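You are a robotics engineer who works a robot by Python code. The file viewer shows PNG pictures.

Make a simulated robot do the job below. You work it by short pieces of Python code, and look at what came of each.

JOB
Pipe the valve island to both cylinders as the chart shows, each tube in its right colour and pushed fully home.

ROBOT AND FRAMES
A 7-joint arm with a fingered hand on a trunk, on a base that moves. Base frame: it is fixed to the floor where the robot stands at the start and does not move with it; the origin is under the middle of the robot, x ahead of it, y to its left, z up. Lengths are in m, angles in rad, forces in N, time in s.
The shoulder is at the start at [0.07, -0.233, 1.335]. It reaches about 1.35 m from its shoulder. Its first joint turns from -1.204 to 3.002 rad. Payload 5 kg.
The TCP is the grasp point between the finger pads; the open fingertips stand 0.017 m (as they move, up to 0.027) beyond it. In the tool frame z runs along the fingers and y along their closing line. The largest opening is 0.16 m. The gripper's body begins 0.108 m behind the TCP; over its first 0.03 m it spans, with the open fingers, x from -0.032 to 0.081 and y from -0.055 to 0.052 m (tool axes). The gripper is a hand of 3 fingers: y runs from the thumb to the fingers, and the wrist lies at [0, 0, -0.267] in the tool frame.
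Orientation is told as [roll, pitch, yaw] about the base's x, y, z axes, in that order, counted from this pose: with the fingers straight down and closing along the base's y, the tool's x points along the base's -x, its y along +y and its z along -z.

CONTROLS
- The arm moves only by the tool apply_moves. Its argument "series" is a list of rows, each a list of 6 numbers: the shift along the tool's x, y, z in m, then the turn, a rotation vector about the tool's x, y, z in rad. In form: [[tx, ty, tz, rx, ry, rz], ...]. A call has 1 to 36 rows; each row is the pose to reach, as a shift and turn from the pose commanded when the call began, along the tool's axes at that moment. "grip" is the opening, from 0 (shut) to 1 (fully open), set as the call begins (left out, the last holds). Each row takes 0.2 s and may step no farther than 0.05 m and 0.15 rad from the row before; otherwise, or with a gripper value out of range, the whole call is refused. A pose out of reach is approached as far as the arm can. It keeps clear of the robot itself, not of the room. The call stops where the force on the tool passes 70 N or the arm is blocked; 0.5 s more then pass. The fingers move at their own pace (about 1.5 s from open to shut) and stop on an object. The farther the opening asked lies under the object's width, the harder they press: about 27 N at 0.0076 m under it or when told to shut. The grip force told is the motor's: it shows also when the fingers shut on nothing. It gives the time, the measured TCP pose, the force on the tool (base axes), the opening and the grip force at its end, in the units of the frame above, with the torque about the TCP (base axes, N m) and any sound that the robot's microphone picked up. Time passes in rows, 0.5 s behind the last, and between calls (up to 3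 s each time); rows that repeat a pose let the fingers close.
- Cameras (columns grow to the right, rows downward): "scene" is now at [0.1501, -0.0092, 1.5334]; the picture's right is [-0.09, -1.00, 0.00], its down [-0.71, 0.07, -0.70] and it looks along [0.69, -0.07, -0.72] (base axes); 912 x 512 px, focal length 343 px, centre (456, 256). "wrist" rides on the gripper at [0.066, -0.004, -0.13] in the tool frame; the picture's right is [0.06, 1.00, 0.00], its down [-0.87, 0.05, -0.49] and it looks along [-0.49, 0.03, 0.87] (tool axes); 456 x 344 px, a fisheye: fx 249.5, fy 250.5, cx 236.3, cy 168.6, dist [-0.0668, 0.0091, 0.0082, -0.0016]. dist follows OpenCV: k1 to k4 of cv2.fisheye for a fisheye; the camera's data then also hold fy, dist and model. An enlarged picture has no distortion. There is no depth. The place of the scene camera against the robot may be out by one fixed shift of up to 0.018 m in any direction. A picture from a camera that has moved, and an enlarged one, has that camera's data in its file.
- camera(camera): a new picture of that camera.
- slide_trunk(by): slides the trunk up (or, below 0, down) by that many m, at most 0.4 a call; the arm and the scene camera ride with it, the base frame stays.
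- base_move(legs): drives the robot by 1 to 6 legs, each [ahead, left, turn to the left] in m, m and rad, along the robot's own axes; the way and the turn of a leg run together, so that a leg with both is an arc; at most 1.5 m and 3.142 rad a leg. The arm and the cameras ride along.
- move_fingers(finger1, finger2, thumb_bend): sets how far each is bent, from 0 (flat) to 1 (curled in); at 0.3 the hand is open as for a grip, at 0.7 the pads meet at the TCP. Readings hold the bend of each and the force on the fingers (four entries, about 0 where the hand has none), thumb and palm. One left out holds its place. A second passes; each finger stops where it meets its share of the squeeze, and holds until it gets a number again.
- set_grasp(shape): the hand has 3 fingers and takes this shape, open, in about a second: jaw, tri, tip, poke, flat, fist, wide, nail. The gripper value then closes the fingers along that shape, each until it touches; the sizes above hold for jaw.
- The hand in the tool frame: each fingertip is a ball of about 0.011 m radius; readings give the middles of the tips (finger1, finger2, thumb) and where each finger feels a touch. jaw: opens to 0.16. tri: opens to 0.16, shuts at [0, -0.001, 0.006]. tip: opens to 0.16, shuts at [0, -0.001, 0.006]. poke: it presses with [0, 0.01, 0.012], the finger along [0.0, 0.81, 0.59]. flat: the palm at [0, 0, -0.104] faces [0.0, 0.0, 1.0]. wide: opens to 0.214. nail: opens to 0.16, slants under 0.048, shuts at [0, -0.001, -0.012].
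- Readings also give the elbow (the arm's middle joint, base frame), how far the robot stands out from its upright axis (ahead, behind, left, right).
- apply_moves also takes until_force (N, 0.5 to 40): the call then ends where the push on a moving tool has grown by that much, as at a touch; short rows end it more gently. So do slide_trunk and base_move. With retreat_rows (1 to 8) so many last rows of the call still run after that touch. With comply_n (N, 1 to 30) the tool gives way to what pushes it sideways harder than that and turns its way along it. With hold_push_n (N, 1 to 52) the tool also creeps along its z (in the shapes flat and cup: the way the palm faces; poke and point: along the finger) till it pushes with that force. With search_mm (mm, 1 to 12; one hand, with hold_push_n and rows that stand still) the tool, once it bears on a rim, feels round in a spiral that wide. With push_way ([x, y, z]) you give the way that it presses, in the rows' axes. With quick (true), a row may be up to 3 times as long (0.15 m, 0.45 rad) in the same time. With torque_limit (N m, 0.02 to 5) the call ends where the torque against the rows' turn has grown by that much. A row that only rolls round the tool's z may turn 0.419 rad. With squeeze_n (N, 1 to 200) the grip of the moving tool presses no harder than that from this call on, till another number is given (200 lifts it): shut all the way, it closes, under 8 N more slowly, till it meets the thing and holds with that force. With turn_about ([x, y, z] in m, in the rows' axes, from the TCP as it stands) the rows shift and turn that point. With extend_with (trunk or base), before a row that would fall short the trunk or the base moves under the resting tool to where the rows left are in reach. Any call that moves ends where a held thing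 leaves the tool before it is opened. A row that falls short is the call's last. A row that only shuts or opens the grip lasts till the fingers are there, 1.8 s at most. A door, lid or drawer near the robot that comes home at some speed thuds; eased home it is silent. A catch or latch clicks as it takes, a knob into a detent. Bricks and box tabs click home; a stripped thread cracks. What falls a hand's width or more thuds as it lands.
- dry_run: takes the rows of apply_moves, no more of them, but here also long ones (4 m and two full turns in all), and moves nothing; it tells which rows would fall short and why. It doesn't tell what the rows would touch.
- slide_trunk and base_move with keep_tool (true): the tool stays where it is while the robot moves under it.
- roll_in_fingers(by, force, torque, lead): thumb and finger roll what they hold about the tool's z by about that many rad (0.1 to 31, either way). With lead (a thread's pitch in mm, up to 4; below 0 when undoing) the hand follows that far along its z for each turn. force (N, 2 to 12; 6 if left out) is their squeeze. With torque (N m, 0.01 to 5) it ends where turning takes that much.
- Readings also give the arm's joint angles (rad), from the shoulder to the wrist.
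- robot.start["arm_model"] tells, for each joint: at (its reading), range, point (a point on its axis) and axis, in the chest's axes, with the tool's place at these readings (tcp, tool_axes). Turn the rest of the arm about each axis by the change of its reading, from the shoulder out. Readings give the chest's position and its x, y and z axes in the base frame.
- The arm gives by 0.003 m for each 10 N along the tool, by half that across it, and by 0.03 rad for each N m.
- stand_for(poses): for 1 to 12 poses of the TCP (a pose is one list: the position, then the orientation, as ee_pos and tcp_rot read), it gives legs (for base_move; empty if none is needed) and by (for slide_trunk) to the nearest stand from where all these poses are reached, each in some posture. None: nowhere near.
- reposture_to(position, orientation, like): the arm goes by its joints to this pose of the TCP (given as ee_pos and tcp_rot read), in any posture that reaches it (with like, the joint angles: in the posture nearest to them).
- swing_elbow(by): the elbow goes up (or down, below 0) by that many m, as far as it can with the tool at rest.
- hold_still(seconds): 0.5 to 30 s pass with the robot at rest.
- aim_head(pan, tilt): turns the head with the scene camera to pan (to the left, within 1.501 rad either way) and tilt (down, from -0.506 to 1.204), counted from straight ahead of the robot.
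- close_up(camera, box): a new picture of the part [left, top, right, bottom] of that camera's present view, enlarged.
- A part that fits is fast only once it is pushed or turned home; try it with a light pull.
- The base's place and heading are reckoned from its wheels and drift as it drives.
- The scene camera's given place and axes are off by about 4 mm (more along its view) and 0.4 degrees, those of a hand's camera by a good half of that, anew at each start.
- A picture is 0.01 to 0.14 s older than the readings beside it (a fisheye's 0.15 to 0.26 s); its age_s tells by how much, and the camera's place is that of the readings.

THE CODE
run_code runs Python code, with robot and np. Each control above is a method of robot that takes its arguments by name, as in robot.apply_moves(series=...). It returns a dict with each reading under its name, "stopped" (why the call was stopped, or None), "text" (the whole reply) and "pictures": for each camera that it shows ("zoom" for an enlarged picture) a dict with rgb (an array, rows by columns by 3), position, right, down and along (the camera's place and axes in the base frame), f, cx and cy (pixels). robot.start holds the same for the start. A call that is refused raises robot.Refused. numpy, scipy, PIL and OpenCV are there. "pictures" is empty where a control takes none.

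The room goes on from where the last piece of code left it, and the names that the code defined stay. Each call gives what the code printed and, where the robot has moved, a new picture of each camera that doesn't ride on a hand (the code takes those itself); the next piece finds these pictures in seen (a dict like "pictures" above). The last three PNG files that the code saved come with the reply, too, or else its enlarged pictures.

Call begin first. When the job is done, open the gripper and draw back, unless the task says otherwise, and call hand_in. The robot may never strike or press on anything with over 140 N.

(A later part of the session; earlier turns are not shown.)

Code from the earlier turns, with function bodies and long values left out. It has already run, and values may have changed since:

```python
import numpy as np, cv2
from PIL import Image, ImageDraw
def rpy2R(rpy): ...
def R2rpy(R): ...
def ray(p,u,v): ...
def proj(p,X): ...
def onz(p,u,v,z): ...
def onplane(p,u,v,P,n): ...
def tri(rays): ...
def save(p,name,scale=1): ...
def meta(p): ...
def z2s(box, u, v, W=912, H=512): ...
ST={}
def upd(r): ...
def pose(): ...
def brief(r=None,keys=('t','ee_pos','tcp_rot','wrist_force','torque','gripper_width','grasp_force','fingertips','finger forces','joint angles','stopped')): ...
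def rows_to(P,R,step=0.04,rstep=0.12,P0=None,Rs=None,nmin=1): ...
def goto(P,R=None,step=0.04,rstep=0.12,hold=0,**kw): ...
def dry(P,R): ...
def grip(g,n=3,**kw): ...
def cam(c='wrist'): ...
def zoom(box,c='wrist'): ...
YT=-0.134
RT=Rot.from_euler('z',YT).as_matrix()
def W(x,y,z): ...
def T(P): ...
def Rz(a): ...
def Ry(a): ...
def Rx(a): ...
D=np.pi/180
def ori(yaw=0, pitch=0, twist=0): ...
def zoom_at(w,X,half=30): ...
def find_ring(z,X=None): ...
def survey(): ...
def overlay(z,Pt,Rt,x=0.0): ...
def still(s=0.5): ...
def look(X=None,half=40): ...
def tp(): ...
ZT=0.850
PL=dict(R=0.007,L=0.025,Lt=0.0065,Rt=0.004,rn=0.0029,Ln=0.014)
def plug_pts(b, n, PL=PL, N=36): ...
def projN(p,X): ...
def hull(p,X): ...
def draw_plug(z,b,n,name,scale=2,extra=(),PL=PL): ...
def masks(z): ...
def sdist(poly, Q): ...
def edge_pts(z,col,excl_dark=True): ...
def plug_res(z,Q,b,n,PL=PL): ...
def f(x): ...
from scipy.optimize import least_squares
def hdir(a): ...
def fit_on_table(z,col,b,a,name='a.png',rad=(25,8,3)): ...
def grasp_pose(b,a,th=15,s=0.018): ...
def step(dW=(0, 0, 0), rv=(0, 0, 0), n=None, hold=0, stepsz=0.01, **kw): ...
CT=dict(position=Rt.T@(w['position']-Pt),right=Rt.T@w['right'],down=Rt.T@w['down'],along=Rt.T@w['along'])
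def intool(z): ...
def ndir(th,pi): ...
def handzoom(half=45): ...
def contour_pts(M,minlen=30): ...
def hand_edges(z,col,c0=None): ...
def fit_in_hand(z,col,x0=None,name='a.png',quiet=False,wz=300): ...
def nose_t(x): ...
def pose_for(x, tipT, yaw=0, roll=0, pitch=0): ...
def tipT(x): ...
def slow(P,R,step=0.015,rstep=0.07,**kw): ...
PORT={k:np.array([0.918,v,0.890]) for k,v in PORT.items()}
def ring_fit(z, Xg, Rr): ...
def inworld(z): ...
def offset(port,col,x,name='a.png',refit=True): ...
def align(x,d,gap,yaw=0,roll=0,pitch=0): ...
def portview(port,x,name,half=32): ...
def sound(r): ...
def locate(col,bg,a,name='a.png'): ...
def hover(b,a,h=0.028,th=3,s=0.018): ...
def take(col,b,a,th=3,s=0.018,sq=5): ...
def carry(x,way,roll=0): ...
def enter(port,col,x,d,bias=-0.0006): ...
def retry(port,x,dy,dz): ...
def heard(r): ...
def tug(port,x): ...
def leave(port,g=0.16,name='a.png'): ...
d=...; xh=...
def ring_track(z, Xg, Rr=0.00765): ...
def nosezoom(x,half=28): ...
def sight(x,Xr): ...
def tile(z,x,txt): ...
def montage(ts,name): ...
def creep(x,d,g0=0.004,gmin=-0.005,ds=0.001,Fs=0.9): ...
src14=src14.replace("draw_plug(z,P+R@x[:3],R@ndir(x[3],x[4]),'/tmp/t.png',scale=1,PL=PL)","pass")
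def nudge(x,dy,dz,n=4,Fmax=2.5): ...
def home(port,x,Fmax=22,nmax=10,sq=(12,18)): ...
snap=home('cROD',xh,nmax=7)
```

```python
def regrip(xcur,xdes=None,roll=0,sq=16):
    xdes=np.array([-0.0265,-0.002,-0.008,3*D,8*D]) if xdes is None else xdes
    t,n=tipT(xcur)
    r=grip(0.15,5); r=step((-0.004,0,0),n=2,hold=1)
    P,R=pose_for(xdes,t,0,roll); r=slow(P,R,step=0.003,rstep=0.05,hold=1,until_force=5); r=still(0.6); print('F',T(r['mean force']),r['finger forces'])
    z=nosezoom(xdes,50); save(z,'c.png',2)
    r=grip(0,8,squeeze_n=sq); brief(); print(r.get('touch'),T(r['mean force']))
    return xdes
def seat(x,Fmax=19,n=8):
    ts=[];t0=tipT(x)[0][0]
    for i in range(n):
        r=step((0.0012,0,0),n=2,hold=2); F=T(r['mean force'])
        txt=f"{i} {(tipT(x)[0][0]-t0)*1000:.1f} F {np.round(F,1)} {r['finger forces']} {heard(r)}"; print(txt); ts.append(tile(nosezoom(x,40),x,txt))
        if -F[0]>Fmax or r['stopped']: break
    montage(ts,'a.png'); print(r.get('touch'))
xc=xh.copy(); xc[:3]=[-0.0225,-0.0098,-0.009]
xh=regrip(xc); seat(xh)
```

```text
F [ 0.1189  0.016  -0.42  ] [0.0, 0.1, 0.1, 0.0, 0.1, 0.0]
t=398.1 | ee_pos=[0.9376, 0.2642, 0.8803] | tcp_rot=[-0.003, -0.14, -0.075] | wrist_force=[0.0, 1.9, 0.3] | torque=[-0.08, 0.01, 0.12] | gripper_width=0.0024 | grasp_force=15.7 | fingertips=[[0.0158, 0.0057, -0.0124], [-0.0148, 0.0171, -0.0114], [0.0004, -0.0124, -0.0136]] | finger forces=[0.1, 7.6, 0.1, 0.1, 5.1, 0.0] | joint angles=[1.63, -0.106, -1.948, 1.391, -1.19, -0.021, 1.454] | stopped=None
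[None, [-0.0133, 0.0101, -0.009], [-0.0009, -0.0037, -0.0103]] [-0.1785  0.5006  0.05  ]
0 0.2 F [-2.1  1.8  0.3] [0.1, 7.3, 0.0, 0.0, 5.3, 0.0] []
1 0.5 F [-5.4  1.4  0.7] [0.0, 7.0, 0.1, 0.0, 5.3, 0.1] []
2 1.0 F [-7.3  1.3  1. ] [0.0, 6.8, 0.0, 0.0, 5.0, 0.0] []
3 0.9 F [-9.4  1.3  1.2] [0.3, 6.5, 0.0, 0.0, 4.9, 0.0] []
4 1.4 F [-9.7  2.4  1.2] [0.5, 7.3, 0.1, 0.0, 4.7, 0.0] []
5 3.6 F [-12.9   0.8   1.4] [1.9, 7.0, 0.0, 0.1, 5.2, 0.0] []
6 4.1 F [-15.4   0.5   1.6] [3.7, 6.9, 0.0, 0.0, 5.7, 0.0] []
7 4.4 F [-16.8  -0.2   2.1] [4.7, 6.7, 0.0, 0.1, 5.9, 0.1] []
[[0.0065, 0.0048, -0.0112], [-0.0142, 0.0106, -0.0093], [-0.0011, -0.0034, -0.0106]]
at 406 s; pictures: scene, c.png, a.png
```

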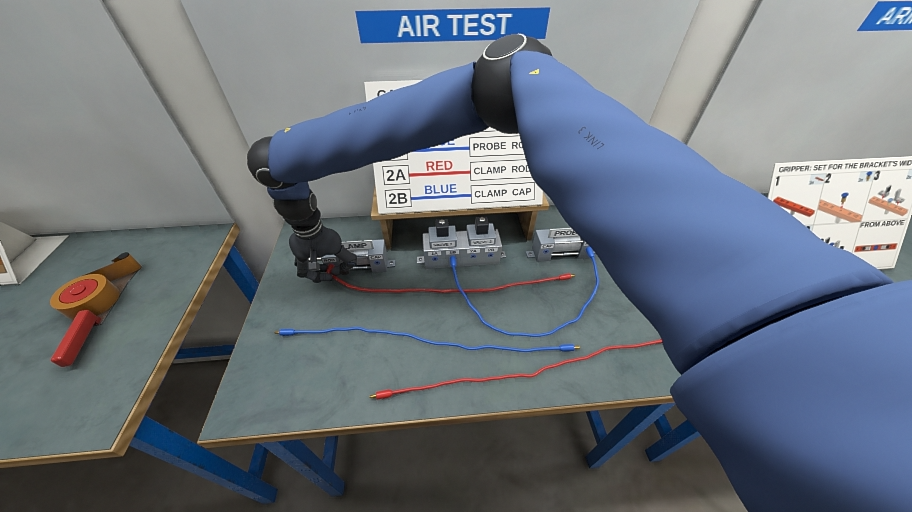

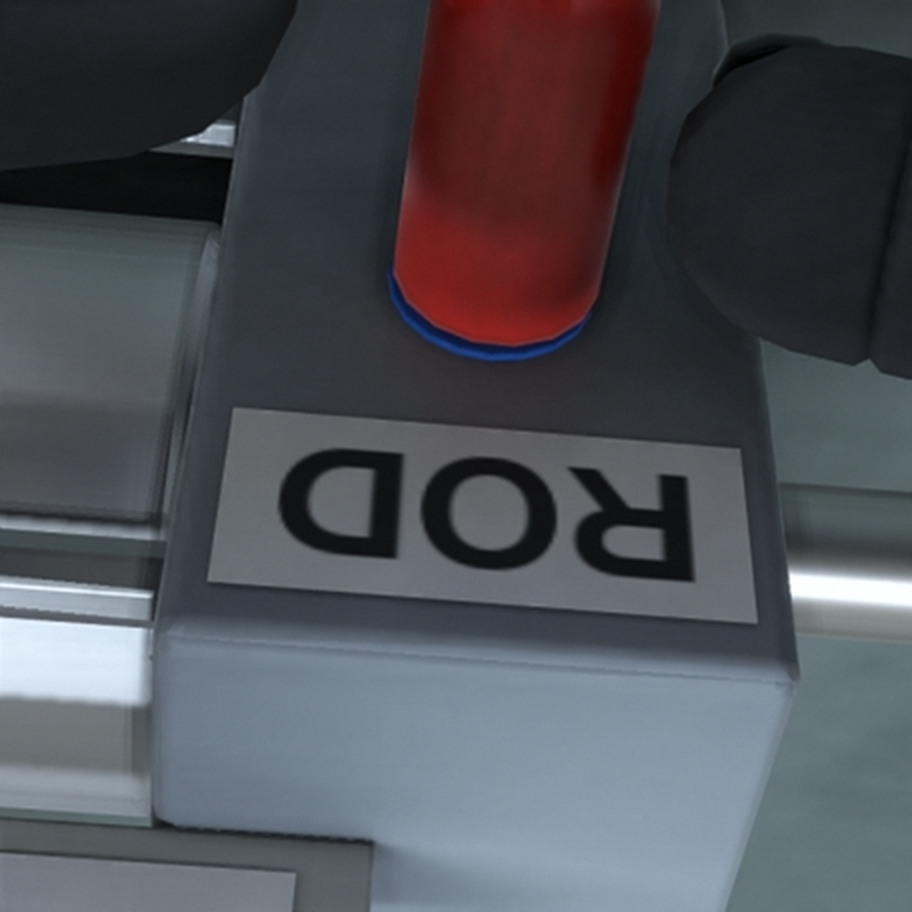

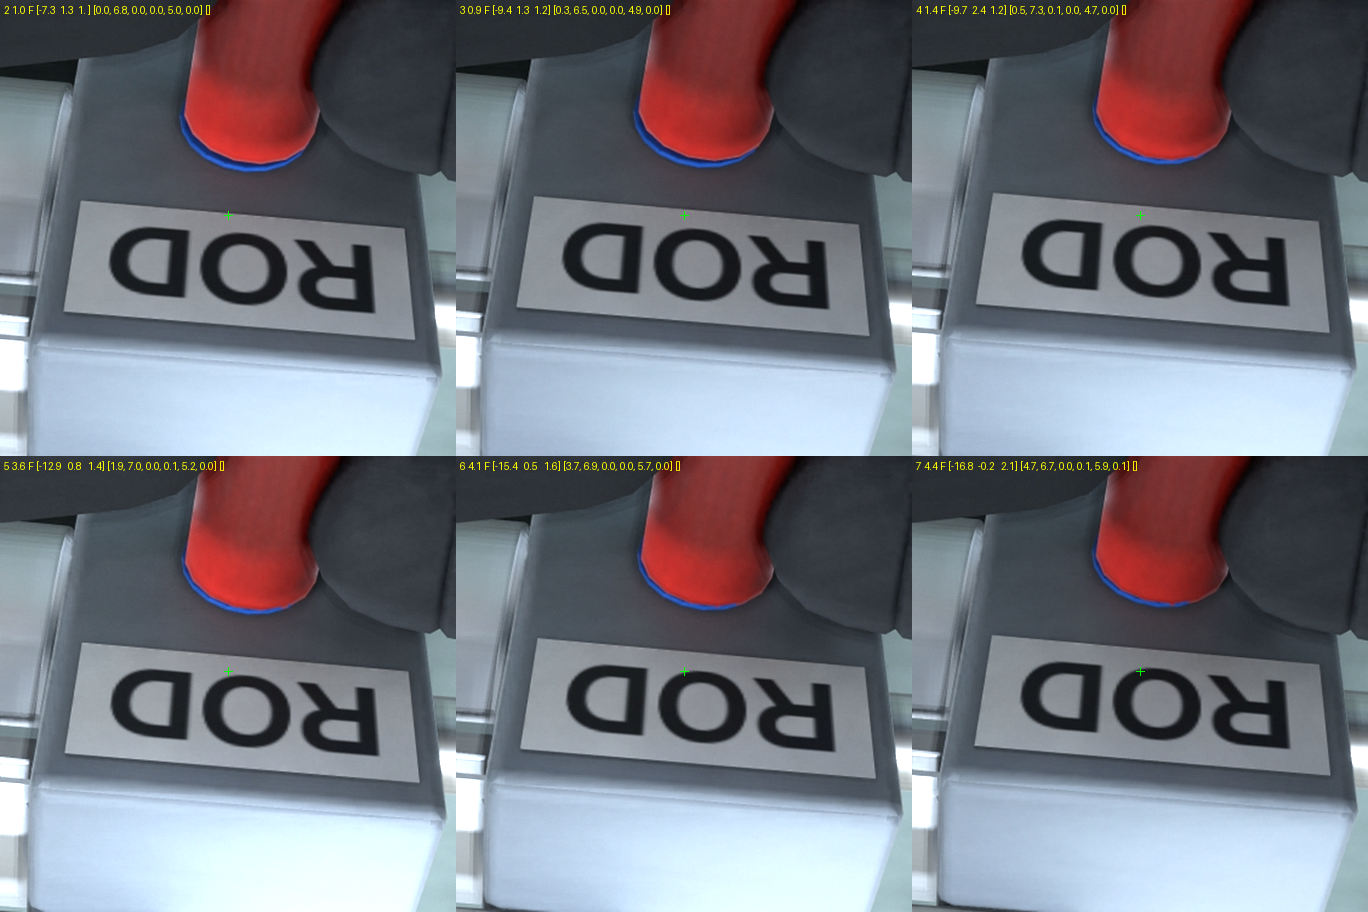

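```python
def release(port,g=0.16,back=0.006,name='a.png'):
    F=T(ST['r'].get('mean force',ST['r']['wrist_force']))
    if F[0]<-3: step((F[0]*0.0004,0,0),n=2,hold=1)
    r=grip(g,5); print('open F',r['wrist_force'],r['finger forces'])
    r=step((-0.003,0,0.012),stepsz=0.004,until_force=5)
    if r['stopped']: return
    r=step((-0.005,0,0.06),stepsz=0.015,hold=1); still()
    z=look(W(*PORT[port])+[-0.01,0,0],30); save(z,name,2)
release('cROD')
r=goto(W(0.80,0.15,1.0),ori(0,0))
r=goto(W(0.80,-0.15,0.97),ori(-70,0),hold=1); still(); brief()
w=cam(); save(w,'b.png',2)
```

```text
open F [0.6, -0.2, -0.4] [0.0, 0.0, 0.0, 0.0, 0.1, 0.0]
t=417.9 | ee_pos=[0.7708, -0.255, 0.9699] | tcp_rot=[-0.009, 0.0, -1.358] | wrist_force=[-0.2, -0.4, -0.4] | torque=[0.01, 0.0, -0.01] | gripper_width=0.026 | grasp_force=0.0 | fingertips=[[0.0148, 0.0237, -0.0132], [-0.0146, 0.0239, -0.0121], [0.0002, -0.025, -0.0127]] | finger forces=[0.0, 0.0, 0.0, 0.1, 0.0, 0.0] | joint angles=[1.85, 0.834, -2.042, 2.049, -1.262, 0.047, 2.402] | stopped=None
at 418 s; pictures: scene, a.png, b.png
```

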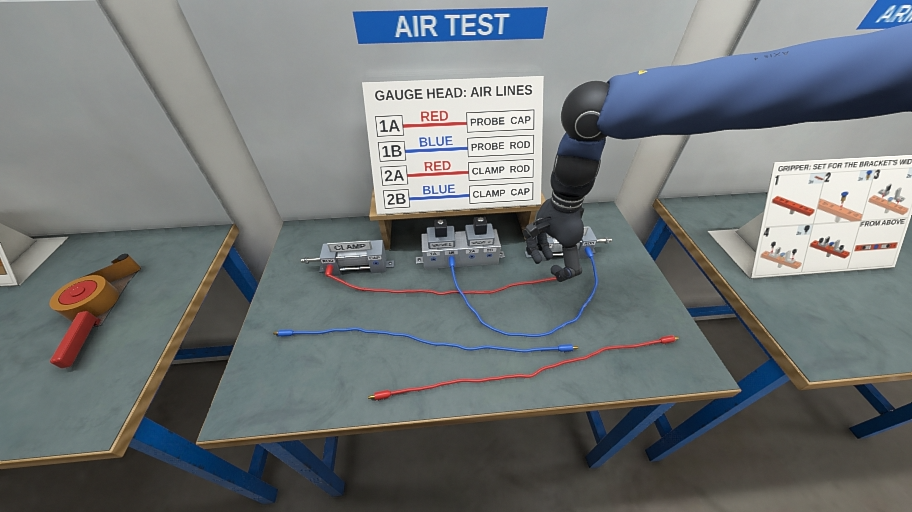

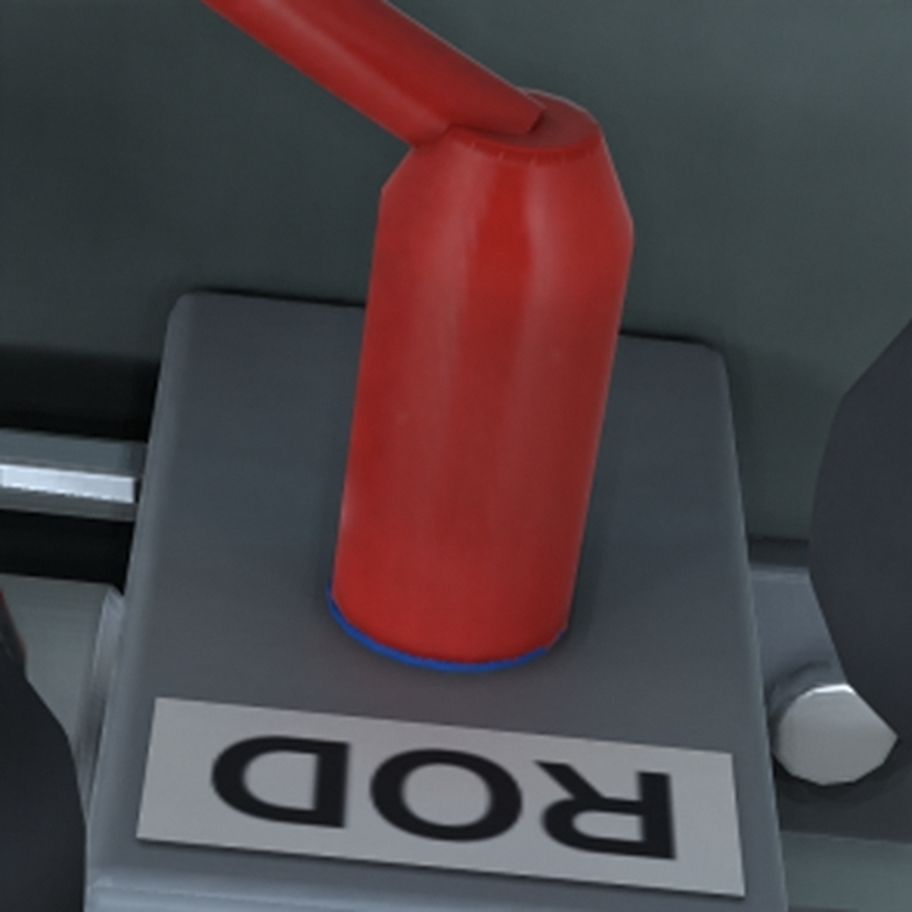

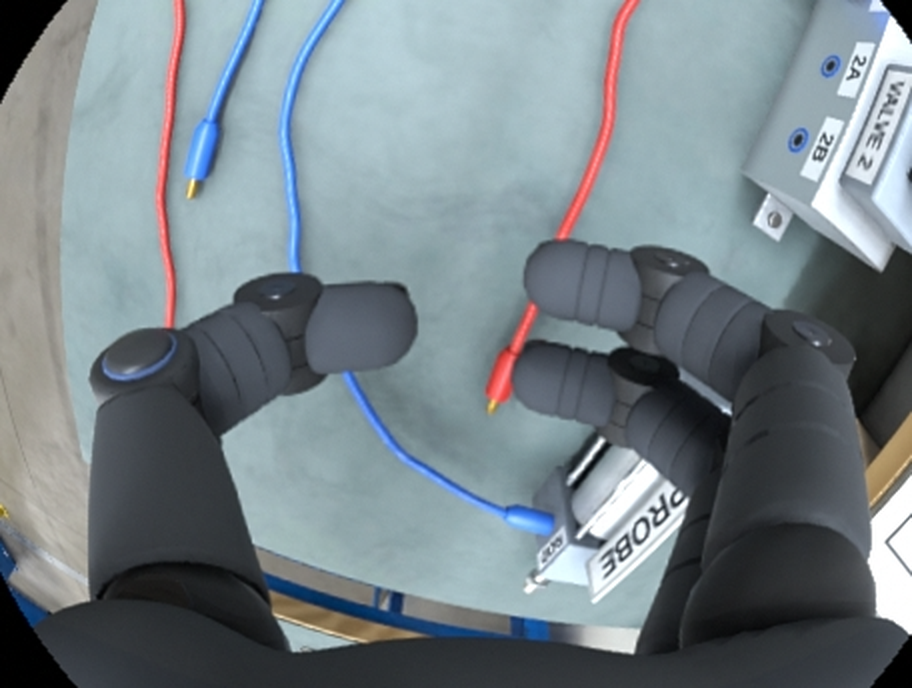

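```python
for nm,(u,v) in {'r tip':(491,413),'r rear':(511,352),'r1':(565,235),'r2':(603,140),'r3':(630,5),'b1':(335,5),'b2':(287,130),'b3':(295,265),'b4':(350,380),'b5':(400,455),'bn tip':(191,197),'bn rear':(211,122),'rn':(163,190)}.items():
    print(nm,T(onz(w,u/2,v/2,ZT+0.005)))
r=goto(W(0.82,-0.125,0.99),ori(-88,0)); brief()
r=upd(robot.set_grasp(shape='jaw')); r=grip(0.2,8)
r=goto(W(0.84,-0.128,0.93),ori(-88,0),hold=1); still()
w=cam(); save(w,'a.png',2)
```

```text
r tip [ 0.8578 -0.2611  0.855 ]
r rear [ 0.8499 -0.2163  0.855 ]
r1 [ 0.8455 -0.1412  0.855 ]
r2 [ 0.8405 -0.0871  0.855 ]
r3 [ 0.8222 -0.014   0.855 ]
b1 [ 0.6902 -0.073   0.855 ]
b2 [ 0.6904 -0.1432  0.855 ]
b3 [ 0.7174 -0.2138  0.855 ]
b4 [ 0.769  -0.2738  0.855 ]
b5 [ 0.8171 -0.3194  0.855 ]
bn tip [ 0.642  -0.1969  0.855 ]
bn rear [ 0.6435 -0.1512  0.855 ]
rn [ 0.6203 -0.1987  0.855 ]
t=419.5 | ee_pos=[0.7962, -0.2321, 0.9904] | tcp_rot=[0.007, 0.003, -1.668] | wrist_force=[0.7, -0.1, -1.3] | torque=[-0.03, 0.02, 0.02] | gripper_width=0.026 | grasp_force=0.0 | fingertips=[[0.0148, 0.0237, -0.0132], [-0.0146, 0.0239, -0.0121], [0.0002, -0.025, -0.0127]] | finger forces=[0.0, 0.0, 0.0, 0.1, 0.0, 0.1] | joint angles=[1.871, 0.787, -2.016, 2.018, -1.271, 0.082, 2.733] | stopped=None
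at 426 s; pictures: scene, a.png
```

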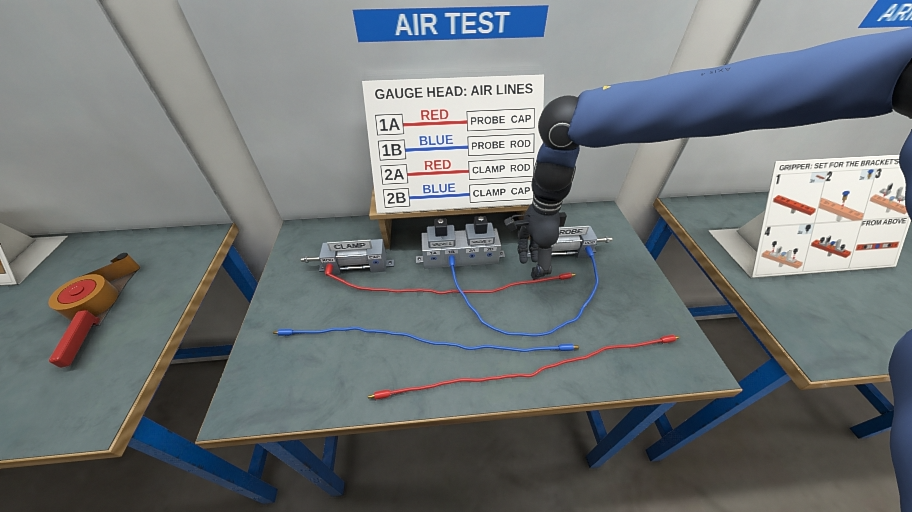

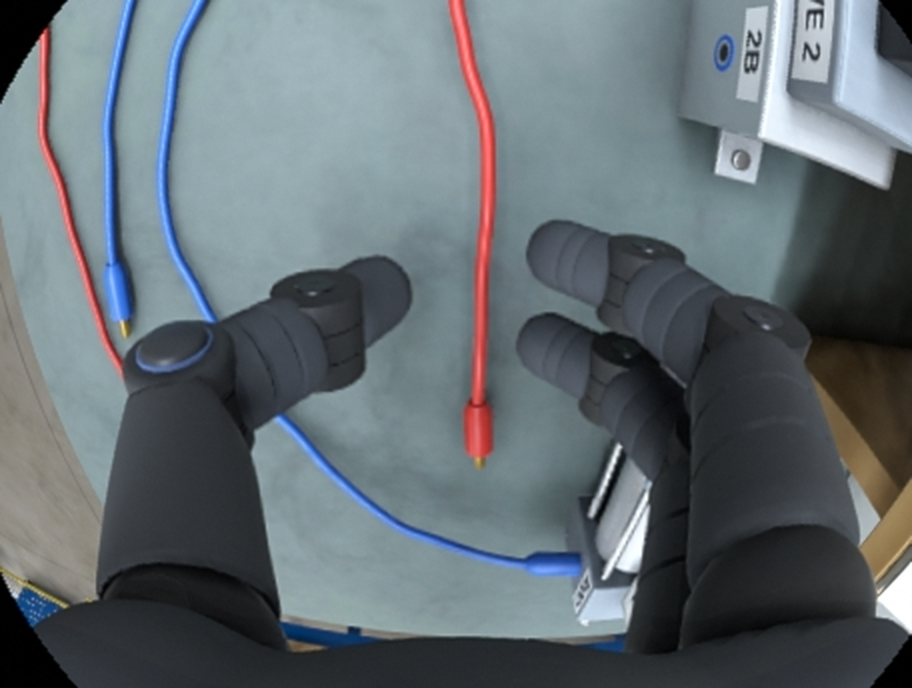

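```python
r=step((0.001,0,0.8715-tp()[2]),stepsz=0.005,until_force=3); brief()
if not r['stopped']:
    r=step((-0.025,-0.005,0),stepsz=0.005,until_force=4)
    r=step((-0.022,-0.04,0),stepsz=0.005,until_force=4); still()
w=cam(); save(w,'a.png',2)
r=step((0.004,0,0),n=1); r=step((0,0,0.09),stepsz=0.02)
r=goto(W(0.80,-0.20,0.98),ori(-85,0))
r=upd(robot.set_grasp(shape='nail')); r=grip(0.17,8)
r=goto(W(0.81,-0.225,0.935),ori(-85,0),hold=1); still()
w=cam(); save(w,'b.png',2)
b,a=locate('red',W(0.812,-0.245,0.8575),YT-85*D,'c.png')
```

```text
t=428.7 | ee_pos=[0.8166, -0.2392, 0.8721] | tcp_rot=[-0.004, -0.003, -1.668] | wrist_force=[0.0, -0.5, 0.0] | torque=[0.01, 0.04, 0.01] | gripper_width=0.0322 | grasp_force=0.0 | fingertips=[[0.0147, 0.027, 0.0067], [-0.0153, 0.027, 0.0057], [0.0001, -0.0288, 0.0048]] | finger forces=[0.1, 0.1, 0.0, 0.0, 0.1, 0.1] | joint angles=[1.696, 0.742, -2.061, 1.887, -1.164, -0.038, 2.649] | stopped=None
STOPPED stopped in row 7: the force on the tool changed by as much as was asked; the commanded pose now lies on the row's line, as far along as the tool got
plug [ 0.8096 -0.2492  0.8575] dir -85.7 rms 0.47 485
at 442 s; pictures: scene, a.png, b.png, c.png
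```

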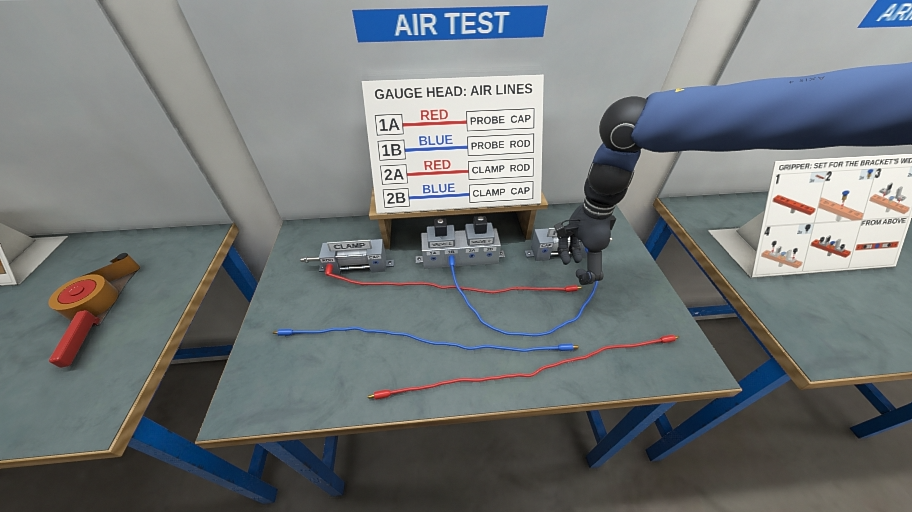

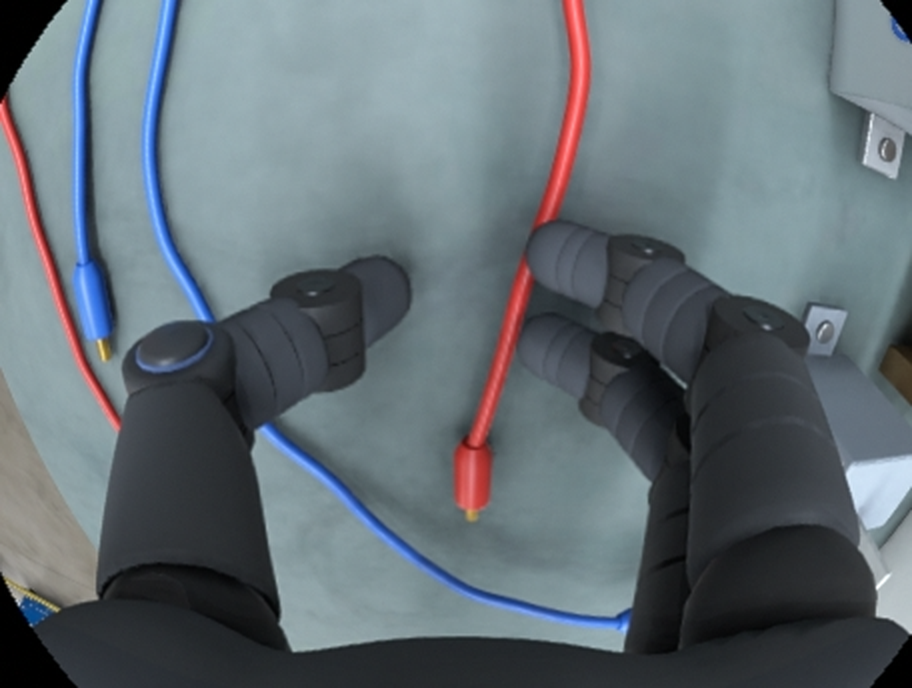

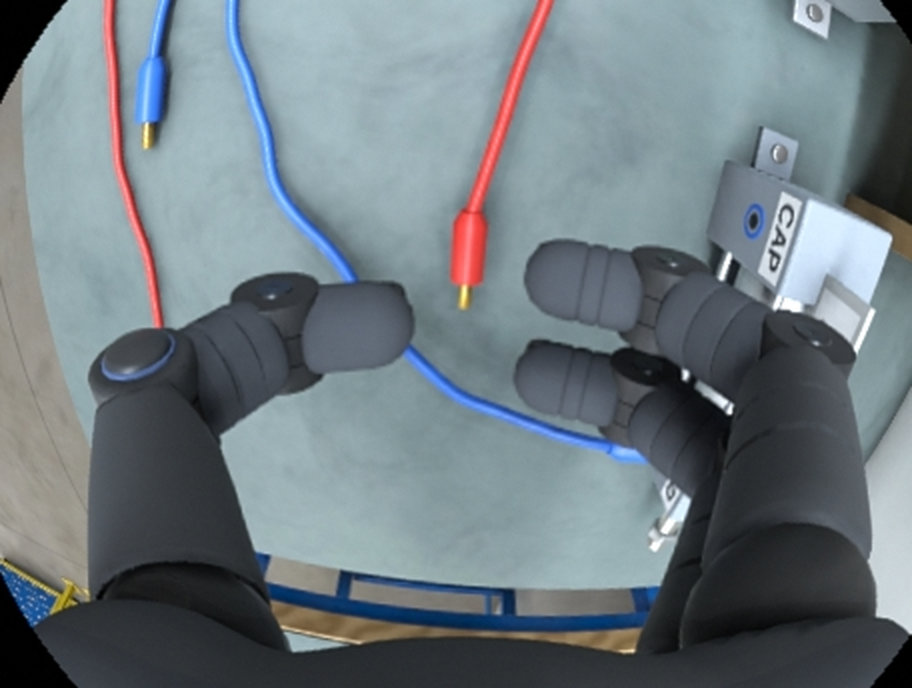

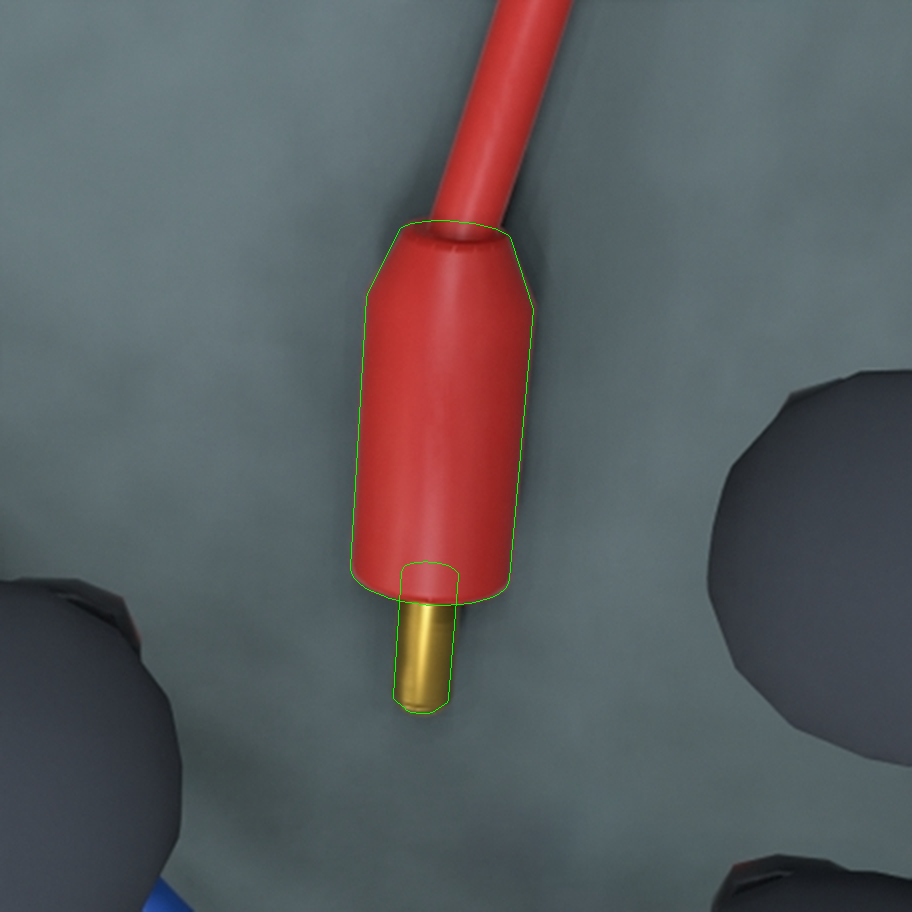

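```python
hover(b,a,th=2,s=0.0175); xh=take('red',b,a,th=2,s=0.0175)
```

```text
plug [ 0.8101 -0.2498  0.8575] dir -85.5 rms 0.58 603
corr [ 0.0003 -0.0009 -0.0263]
STOPPED stopped in row 12: the force on the tool changed by as much as was asked; the commanded pose now lies on the row's line, as far along as the tool got
down at [ 0.8103 -0.2249  0.8487] None
t=451.3 | ee_pos=[0.7731, -0.3305, 0.8485] | tcp_rot=[0.002, -0.003, -1.592] | wrist_force=[-0.1, -1.4, 5.7] | torque=[0.02, 0.03, -0.02] | gripper_width=0.0059 | grasp_force=5.0 | fingertips=[[0.0149, 0.008, -0.0125], [-0.0146, 0.0145, -0.0114], [0.0007, -0.019, -0.0127]] | finger forces=[2.5, 3.5, 0.0, 0.0, 6.9, 0.0] | joint angles=[1.735, 0.906, -2.143, 1.936, -1.126, -0.07, 2.445] | stopped=None
[[0.0151, 0.0082, -0.0016], [-0.0149, 0.0071, -0.0087], [-0.0004, -0.0099, -0.0098]]
in hand b(mm) [-24.4  -4.8  -9.9] twist 0.2 nose down -0.9 inl 132 / 142 56 / 58
t=453.9 | ee_pos=[0.771, -0.3308, 0.8883] | tcp_rot=[0.002, -0.008, -1.592] | wrist_force=[-0.3, 0.6, -1.0] | torque=[-0.02, 0.01, 0.0] | gripper_width=0.0057 | grasp_force=4.9 | fingertips=[[0.0149, 0.008, -0.0125], [-0.0146, 0.0145, -0.0114], [0.0007, -0.019, -0.0127]] | finger forces=[0.0, 2.3, 0.0, 0.0, 5.2, 0.0] | joint angles=[1.78, 0.922, -2.112, 1.965, -1.183, -0.035, 2.463] | stopped=None
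[None, [-0.0157, 0.0053, -0.0098], [-0.0008, -0.0092, -0.011]]
in hand b(mm) [-25.   -4.8  -8.6] twist 0.0 nose down 0.1 inl 132 / 142 56 / 56
at 454 s; pictures: scene, a.png, b.png
```

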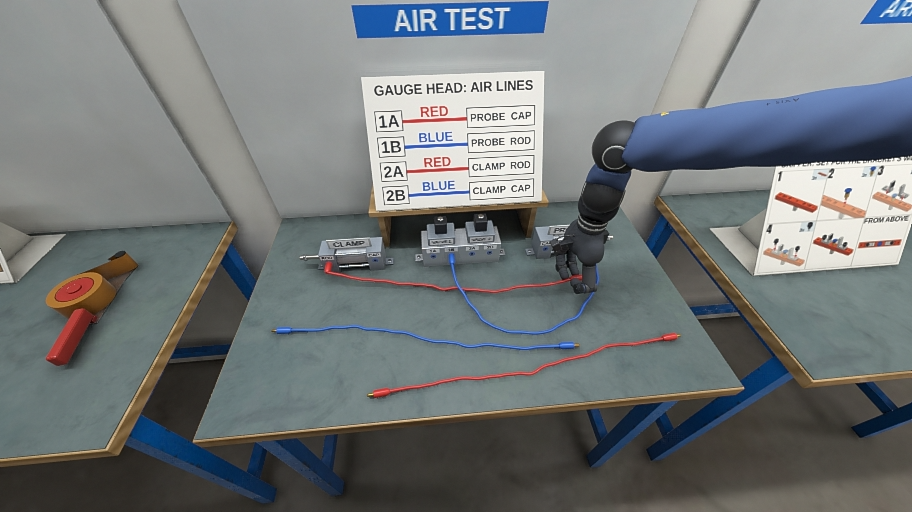

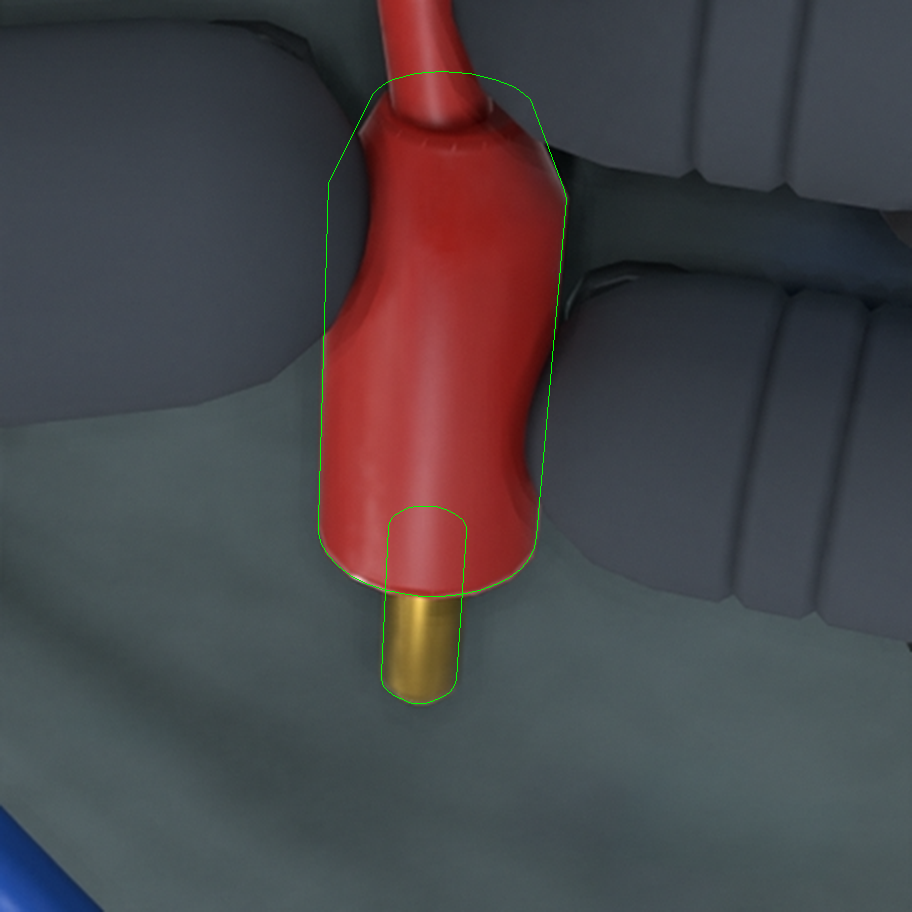

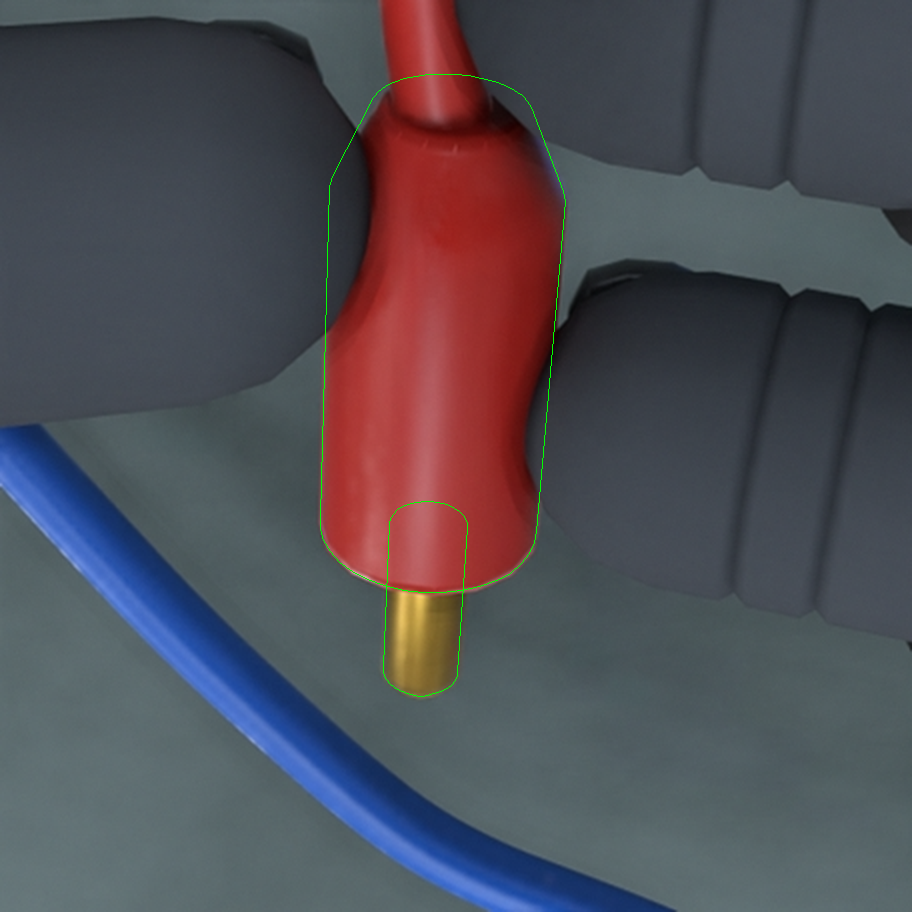

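```python
ok=carry(xh,[((0.81,-0.22,0.90),-55),((0.81,-0.15,0.90),-20),((0.82,-0.09,0.90),-5)])
xh=fit_in_hand(handzoom(),'red',xh,None); save(cam(),'b.png',2)
```

```text
t=460.6 | ee_pos=[0.7645, -0.1853, 0.8895] | tcp_rot=[0.002, 0.005, -0.22] | wrist_force=[0.2, -0.5, -0.3] | torque=[0.03, 0.0, -0.01] | gripper_width=0.0057 | grasp_force=5.1 | fingertips=[[0.0149, 0.008, -0.0125], [-0.0146, 0.0145, -0.0114], [0.0007, -0.019, -0.0127]] | finger forces=[0.0, 2.6, 0.0, 0.0, 4.9, 0.1] | joint angles=[1.808, 0.691, -2.15, 2.056, -1.114, -0.031, 1.391] | stopped=None
[None, [-0.0151, 0.0057, -0.01], [-0.0005, -0.0096, -0.0111]]
in hand b(mm) [-26.3  -4.6  -6.7] twist 0.1 nose down 0.5 inl 103 / 136 52 / 54
at 461 s; pictures: scene, b.png
```

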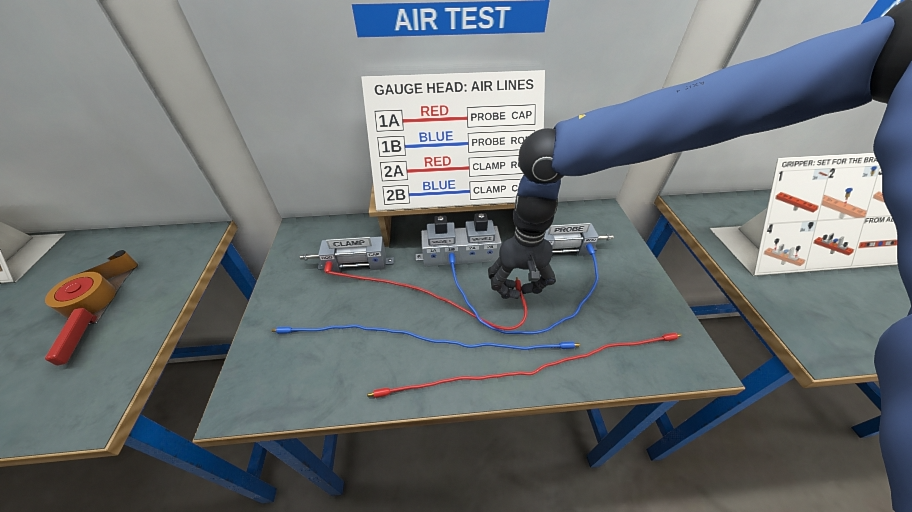

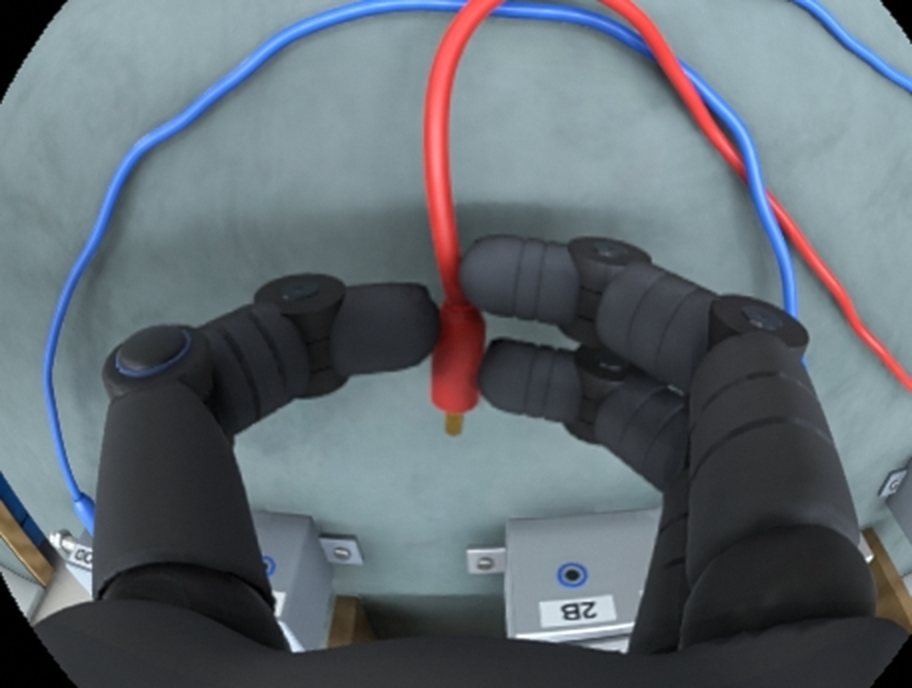

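```python
r=slow(*pose_for(xh,(0.85,-0.04,0.90),0,12))
r=slow(*pose_for(xh,(0.875,0.0095,0.895),0,20),step=0.008,hold=1); still(0.8); brief()
xh,d=offset('2A','red',xh,None)
align(xh,d+[0,0,0.003],0.018,roll=20); xh,d=offset('2A','red',xh,'a.png')
save(cam(),'b.png',2)
```

```text
t=464.5 | ee_pos=[0.831, -0.096, 0.8915] | tcp_rot=[0.355, -0.011, -0.139] | wrist_force=[0.1, 0.0, 0.4] | torque=[-0.01, 0.0, 0.01] | gripper_width=0.0056 | grasp_force=5.1 | fingertips=[[0.0157, 0.0072, -0.0117], [-0.0151, 0.0137, -0.0104], [0.0007, -0.019, -0.0127]] | finger forces=[0.0, 2.6, 0.0, 0.1, 4.9, 0.1] | joint angles=[1.705, 0.73, -2.047, 1.948, -0.845, 0.072, 1.192] | stopped=None
in hand b(mm) [-26.9  -4.2  -5. ] twist -0.3 nose down 1.4 inl 109 / 137 51 / 53
ring [0.9205 0.0082 0.8909] sd 0.066 nose->ring mm [43.4 -2.  -4. ] axis yaw,up 0.5 -0.6
in hand b(mm) [-26.5  -4.3  -5.6] twist -0.0 nose down 1.7 inl 108 / 137 53 / 53
ring [0.9193 0.0086 0.8898] sd 0.077 nose->ring mm [17.6  0.3 -3. ] axis yaw,up -0.2 -0.3
at 466 s; pictures: scene, a.png, b.png
```

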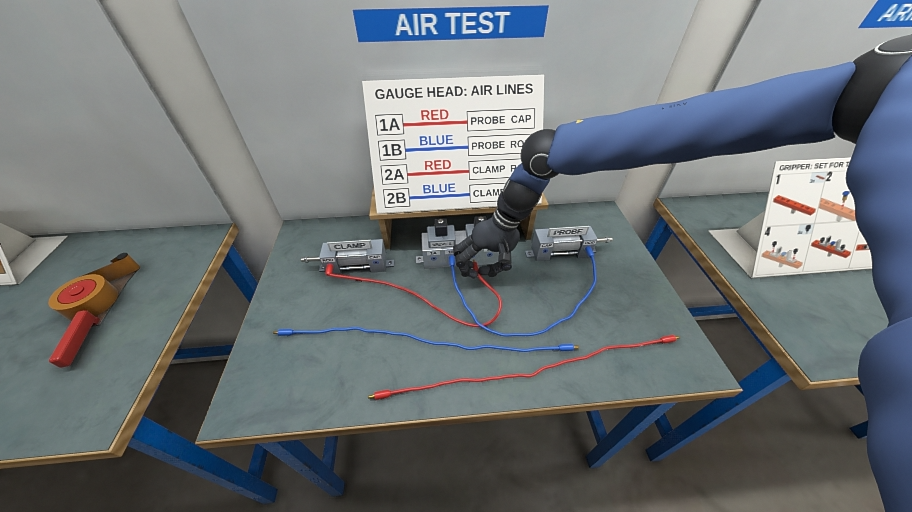

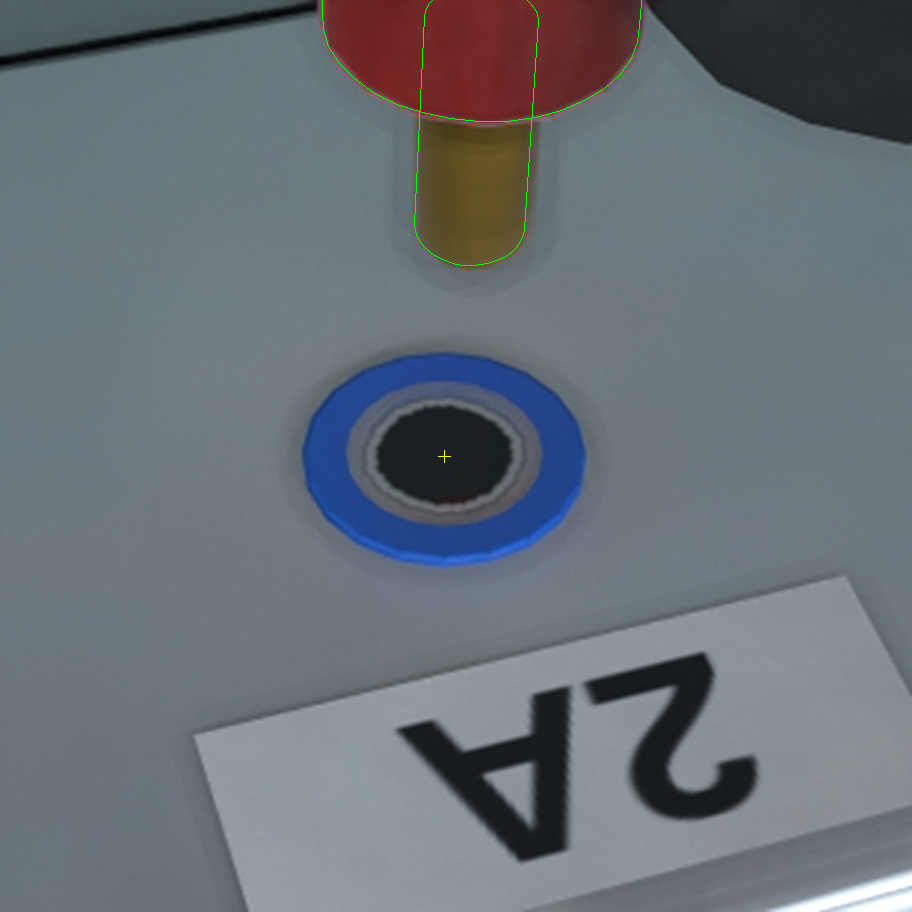

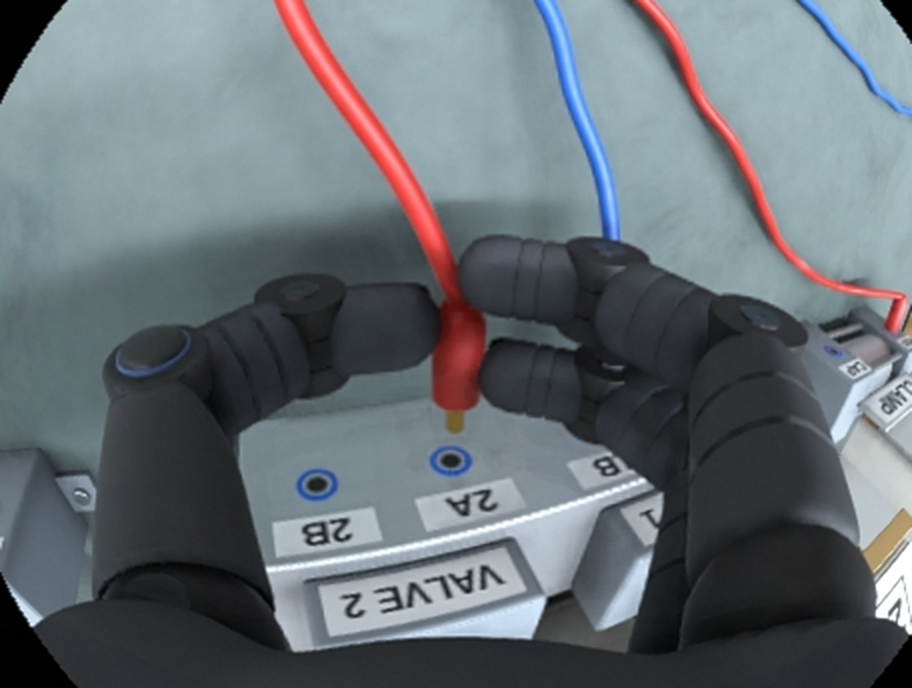

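```python
Xr=creep(xh,d,g0=0.002,gmin=-0.0065,ds=0.0008,Fs=0.8)
```

```text
0 gap 5.0 e [-0.5  1.1] F [0. 0. 0.] k 160
1 gap 1.7 e [0.2 0.2] F [-0.4 -0.2  0. ] k 162
2 gap 0.9 e [-0.3 -0.7] F [-0.3  0.2 -0. ] k 162
3 gap -0.3 e [ 0.1 -0.2] F [ 0.  -0.1  0. ] k 164
4 gap 0.1 e [ 0.5 -0.7] F [ 0.  -0.  -0.2] k 166
5 gap -1.3 e [-0.5  0.5] F [-0.3 -0.3  0.3] k 168
6 gap -2.2 e [-0.  -0.2] F [-0.5  0.   0.4] k 167
7 gap -2.4 e [0.5 0. ] F [-0.5 -0.5  0.7] k 171
8 gap -3.9 e [-0.6  0.5] F [-0.4 -0.7  0.4] k 172
9 gap -3.3 e [-0.1 -0.3] F [-0.6 -0.2  0.1] k 173
10 gap -5.3 e [ 0.3 -0.1] F [-0.7 -0.4  1. ] k 173
at 484 s; pictures: scene, a.png
```

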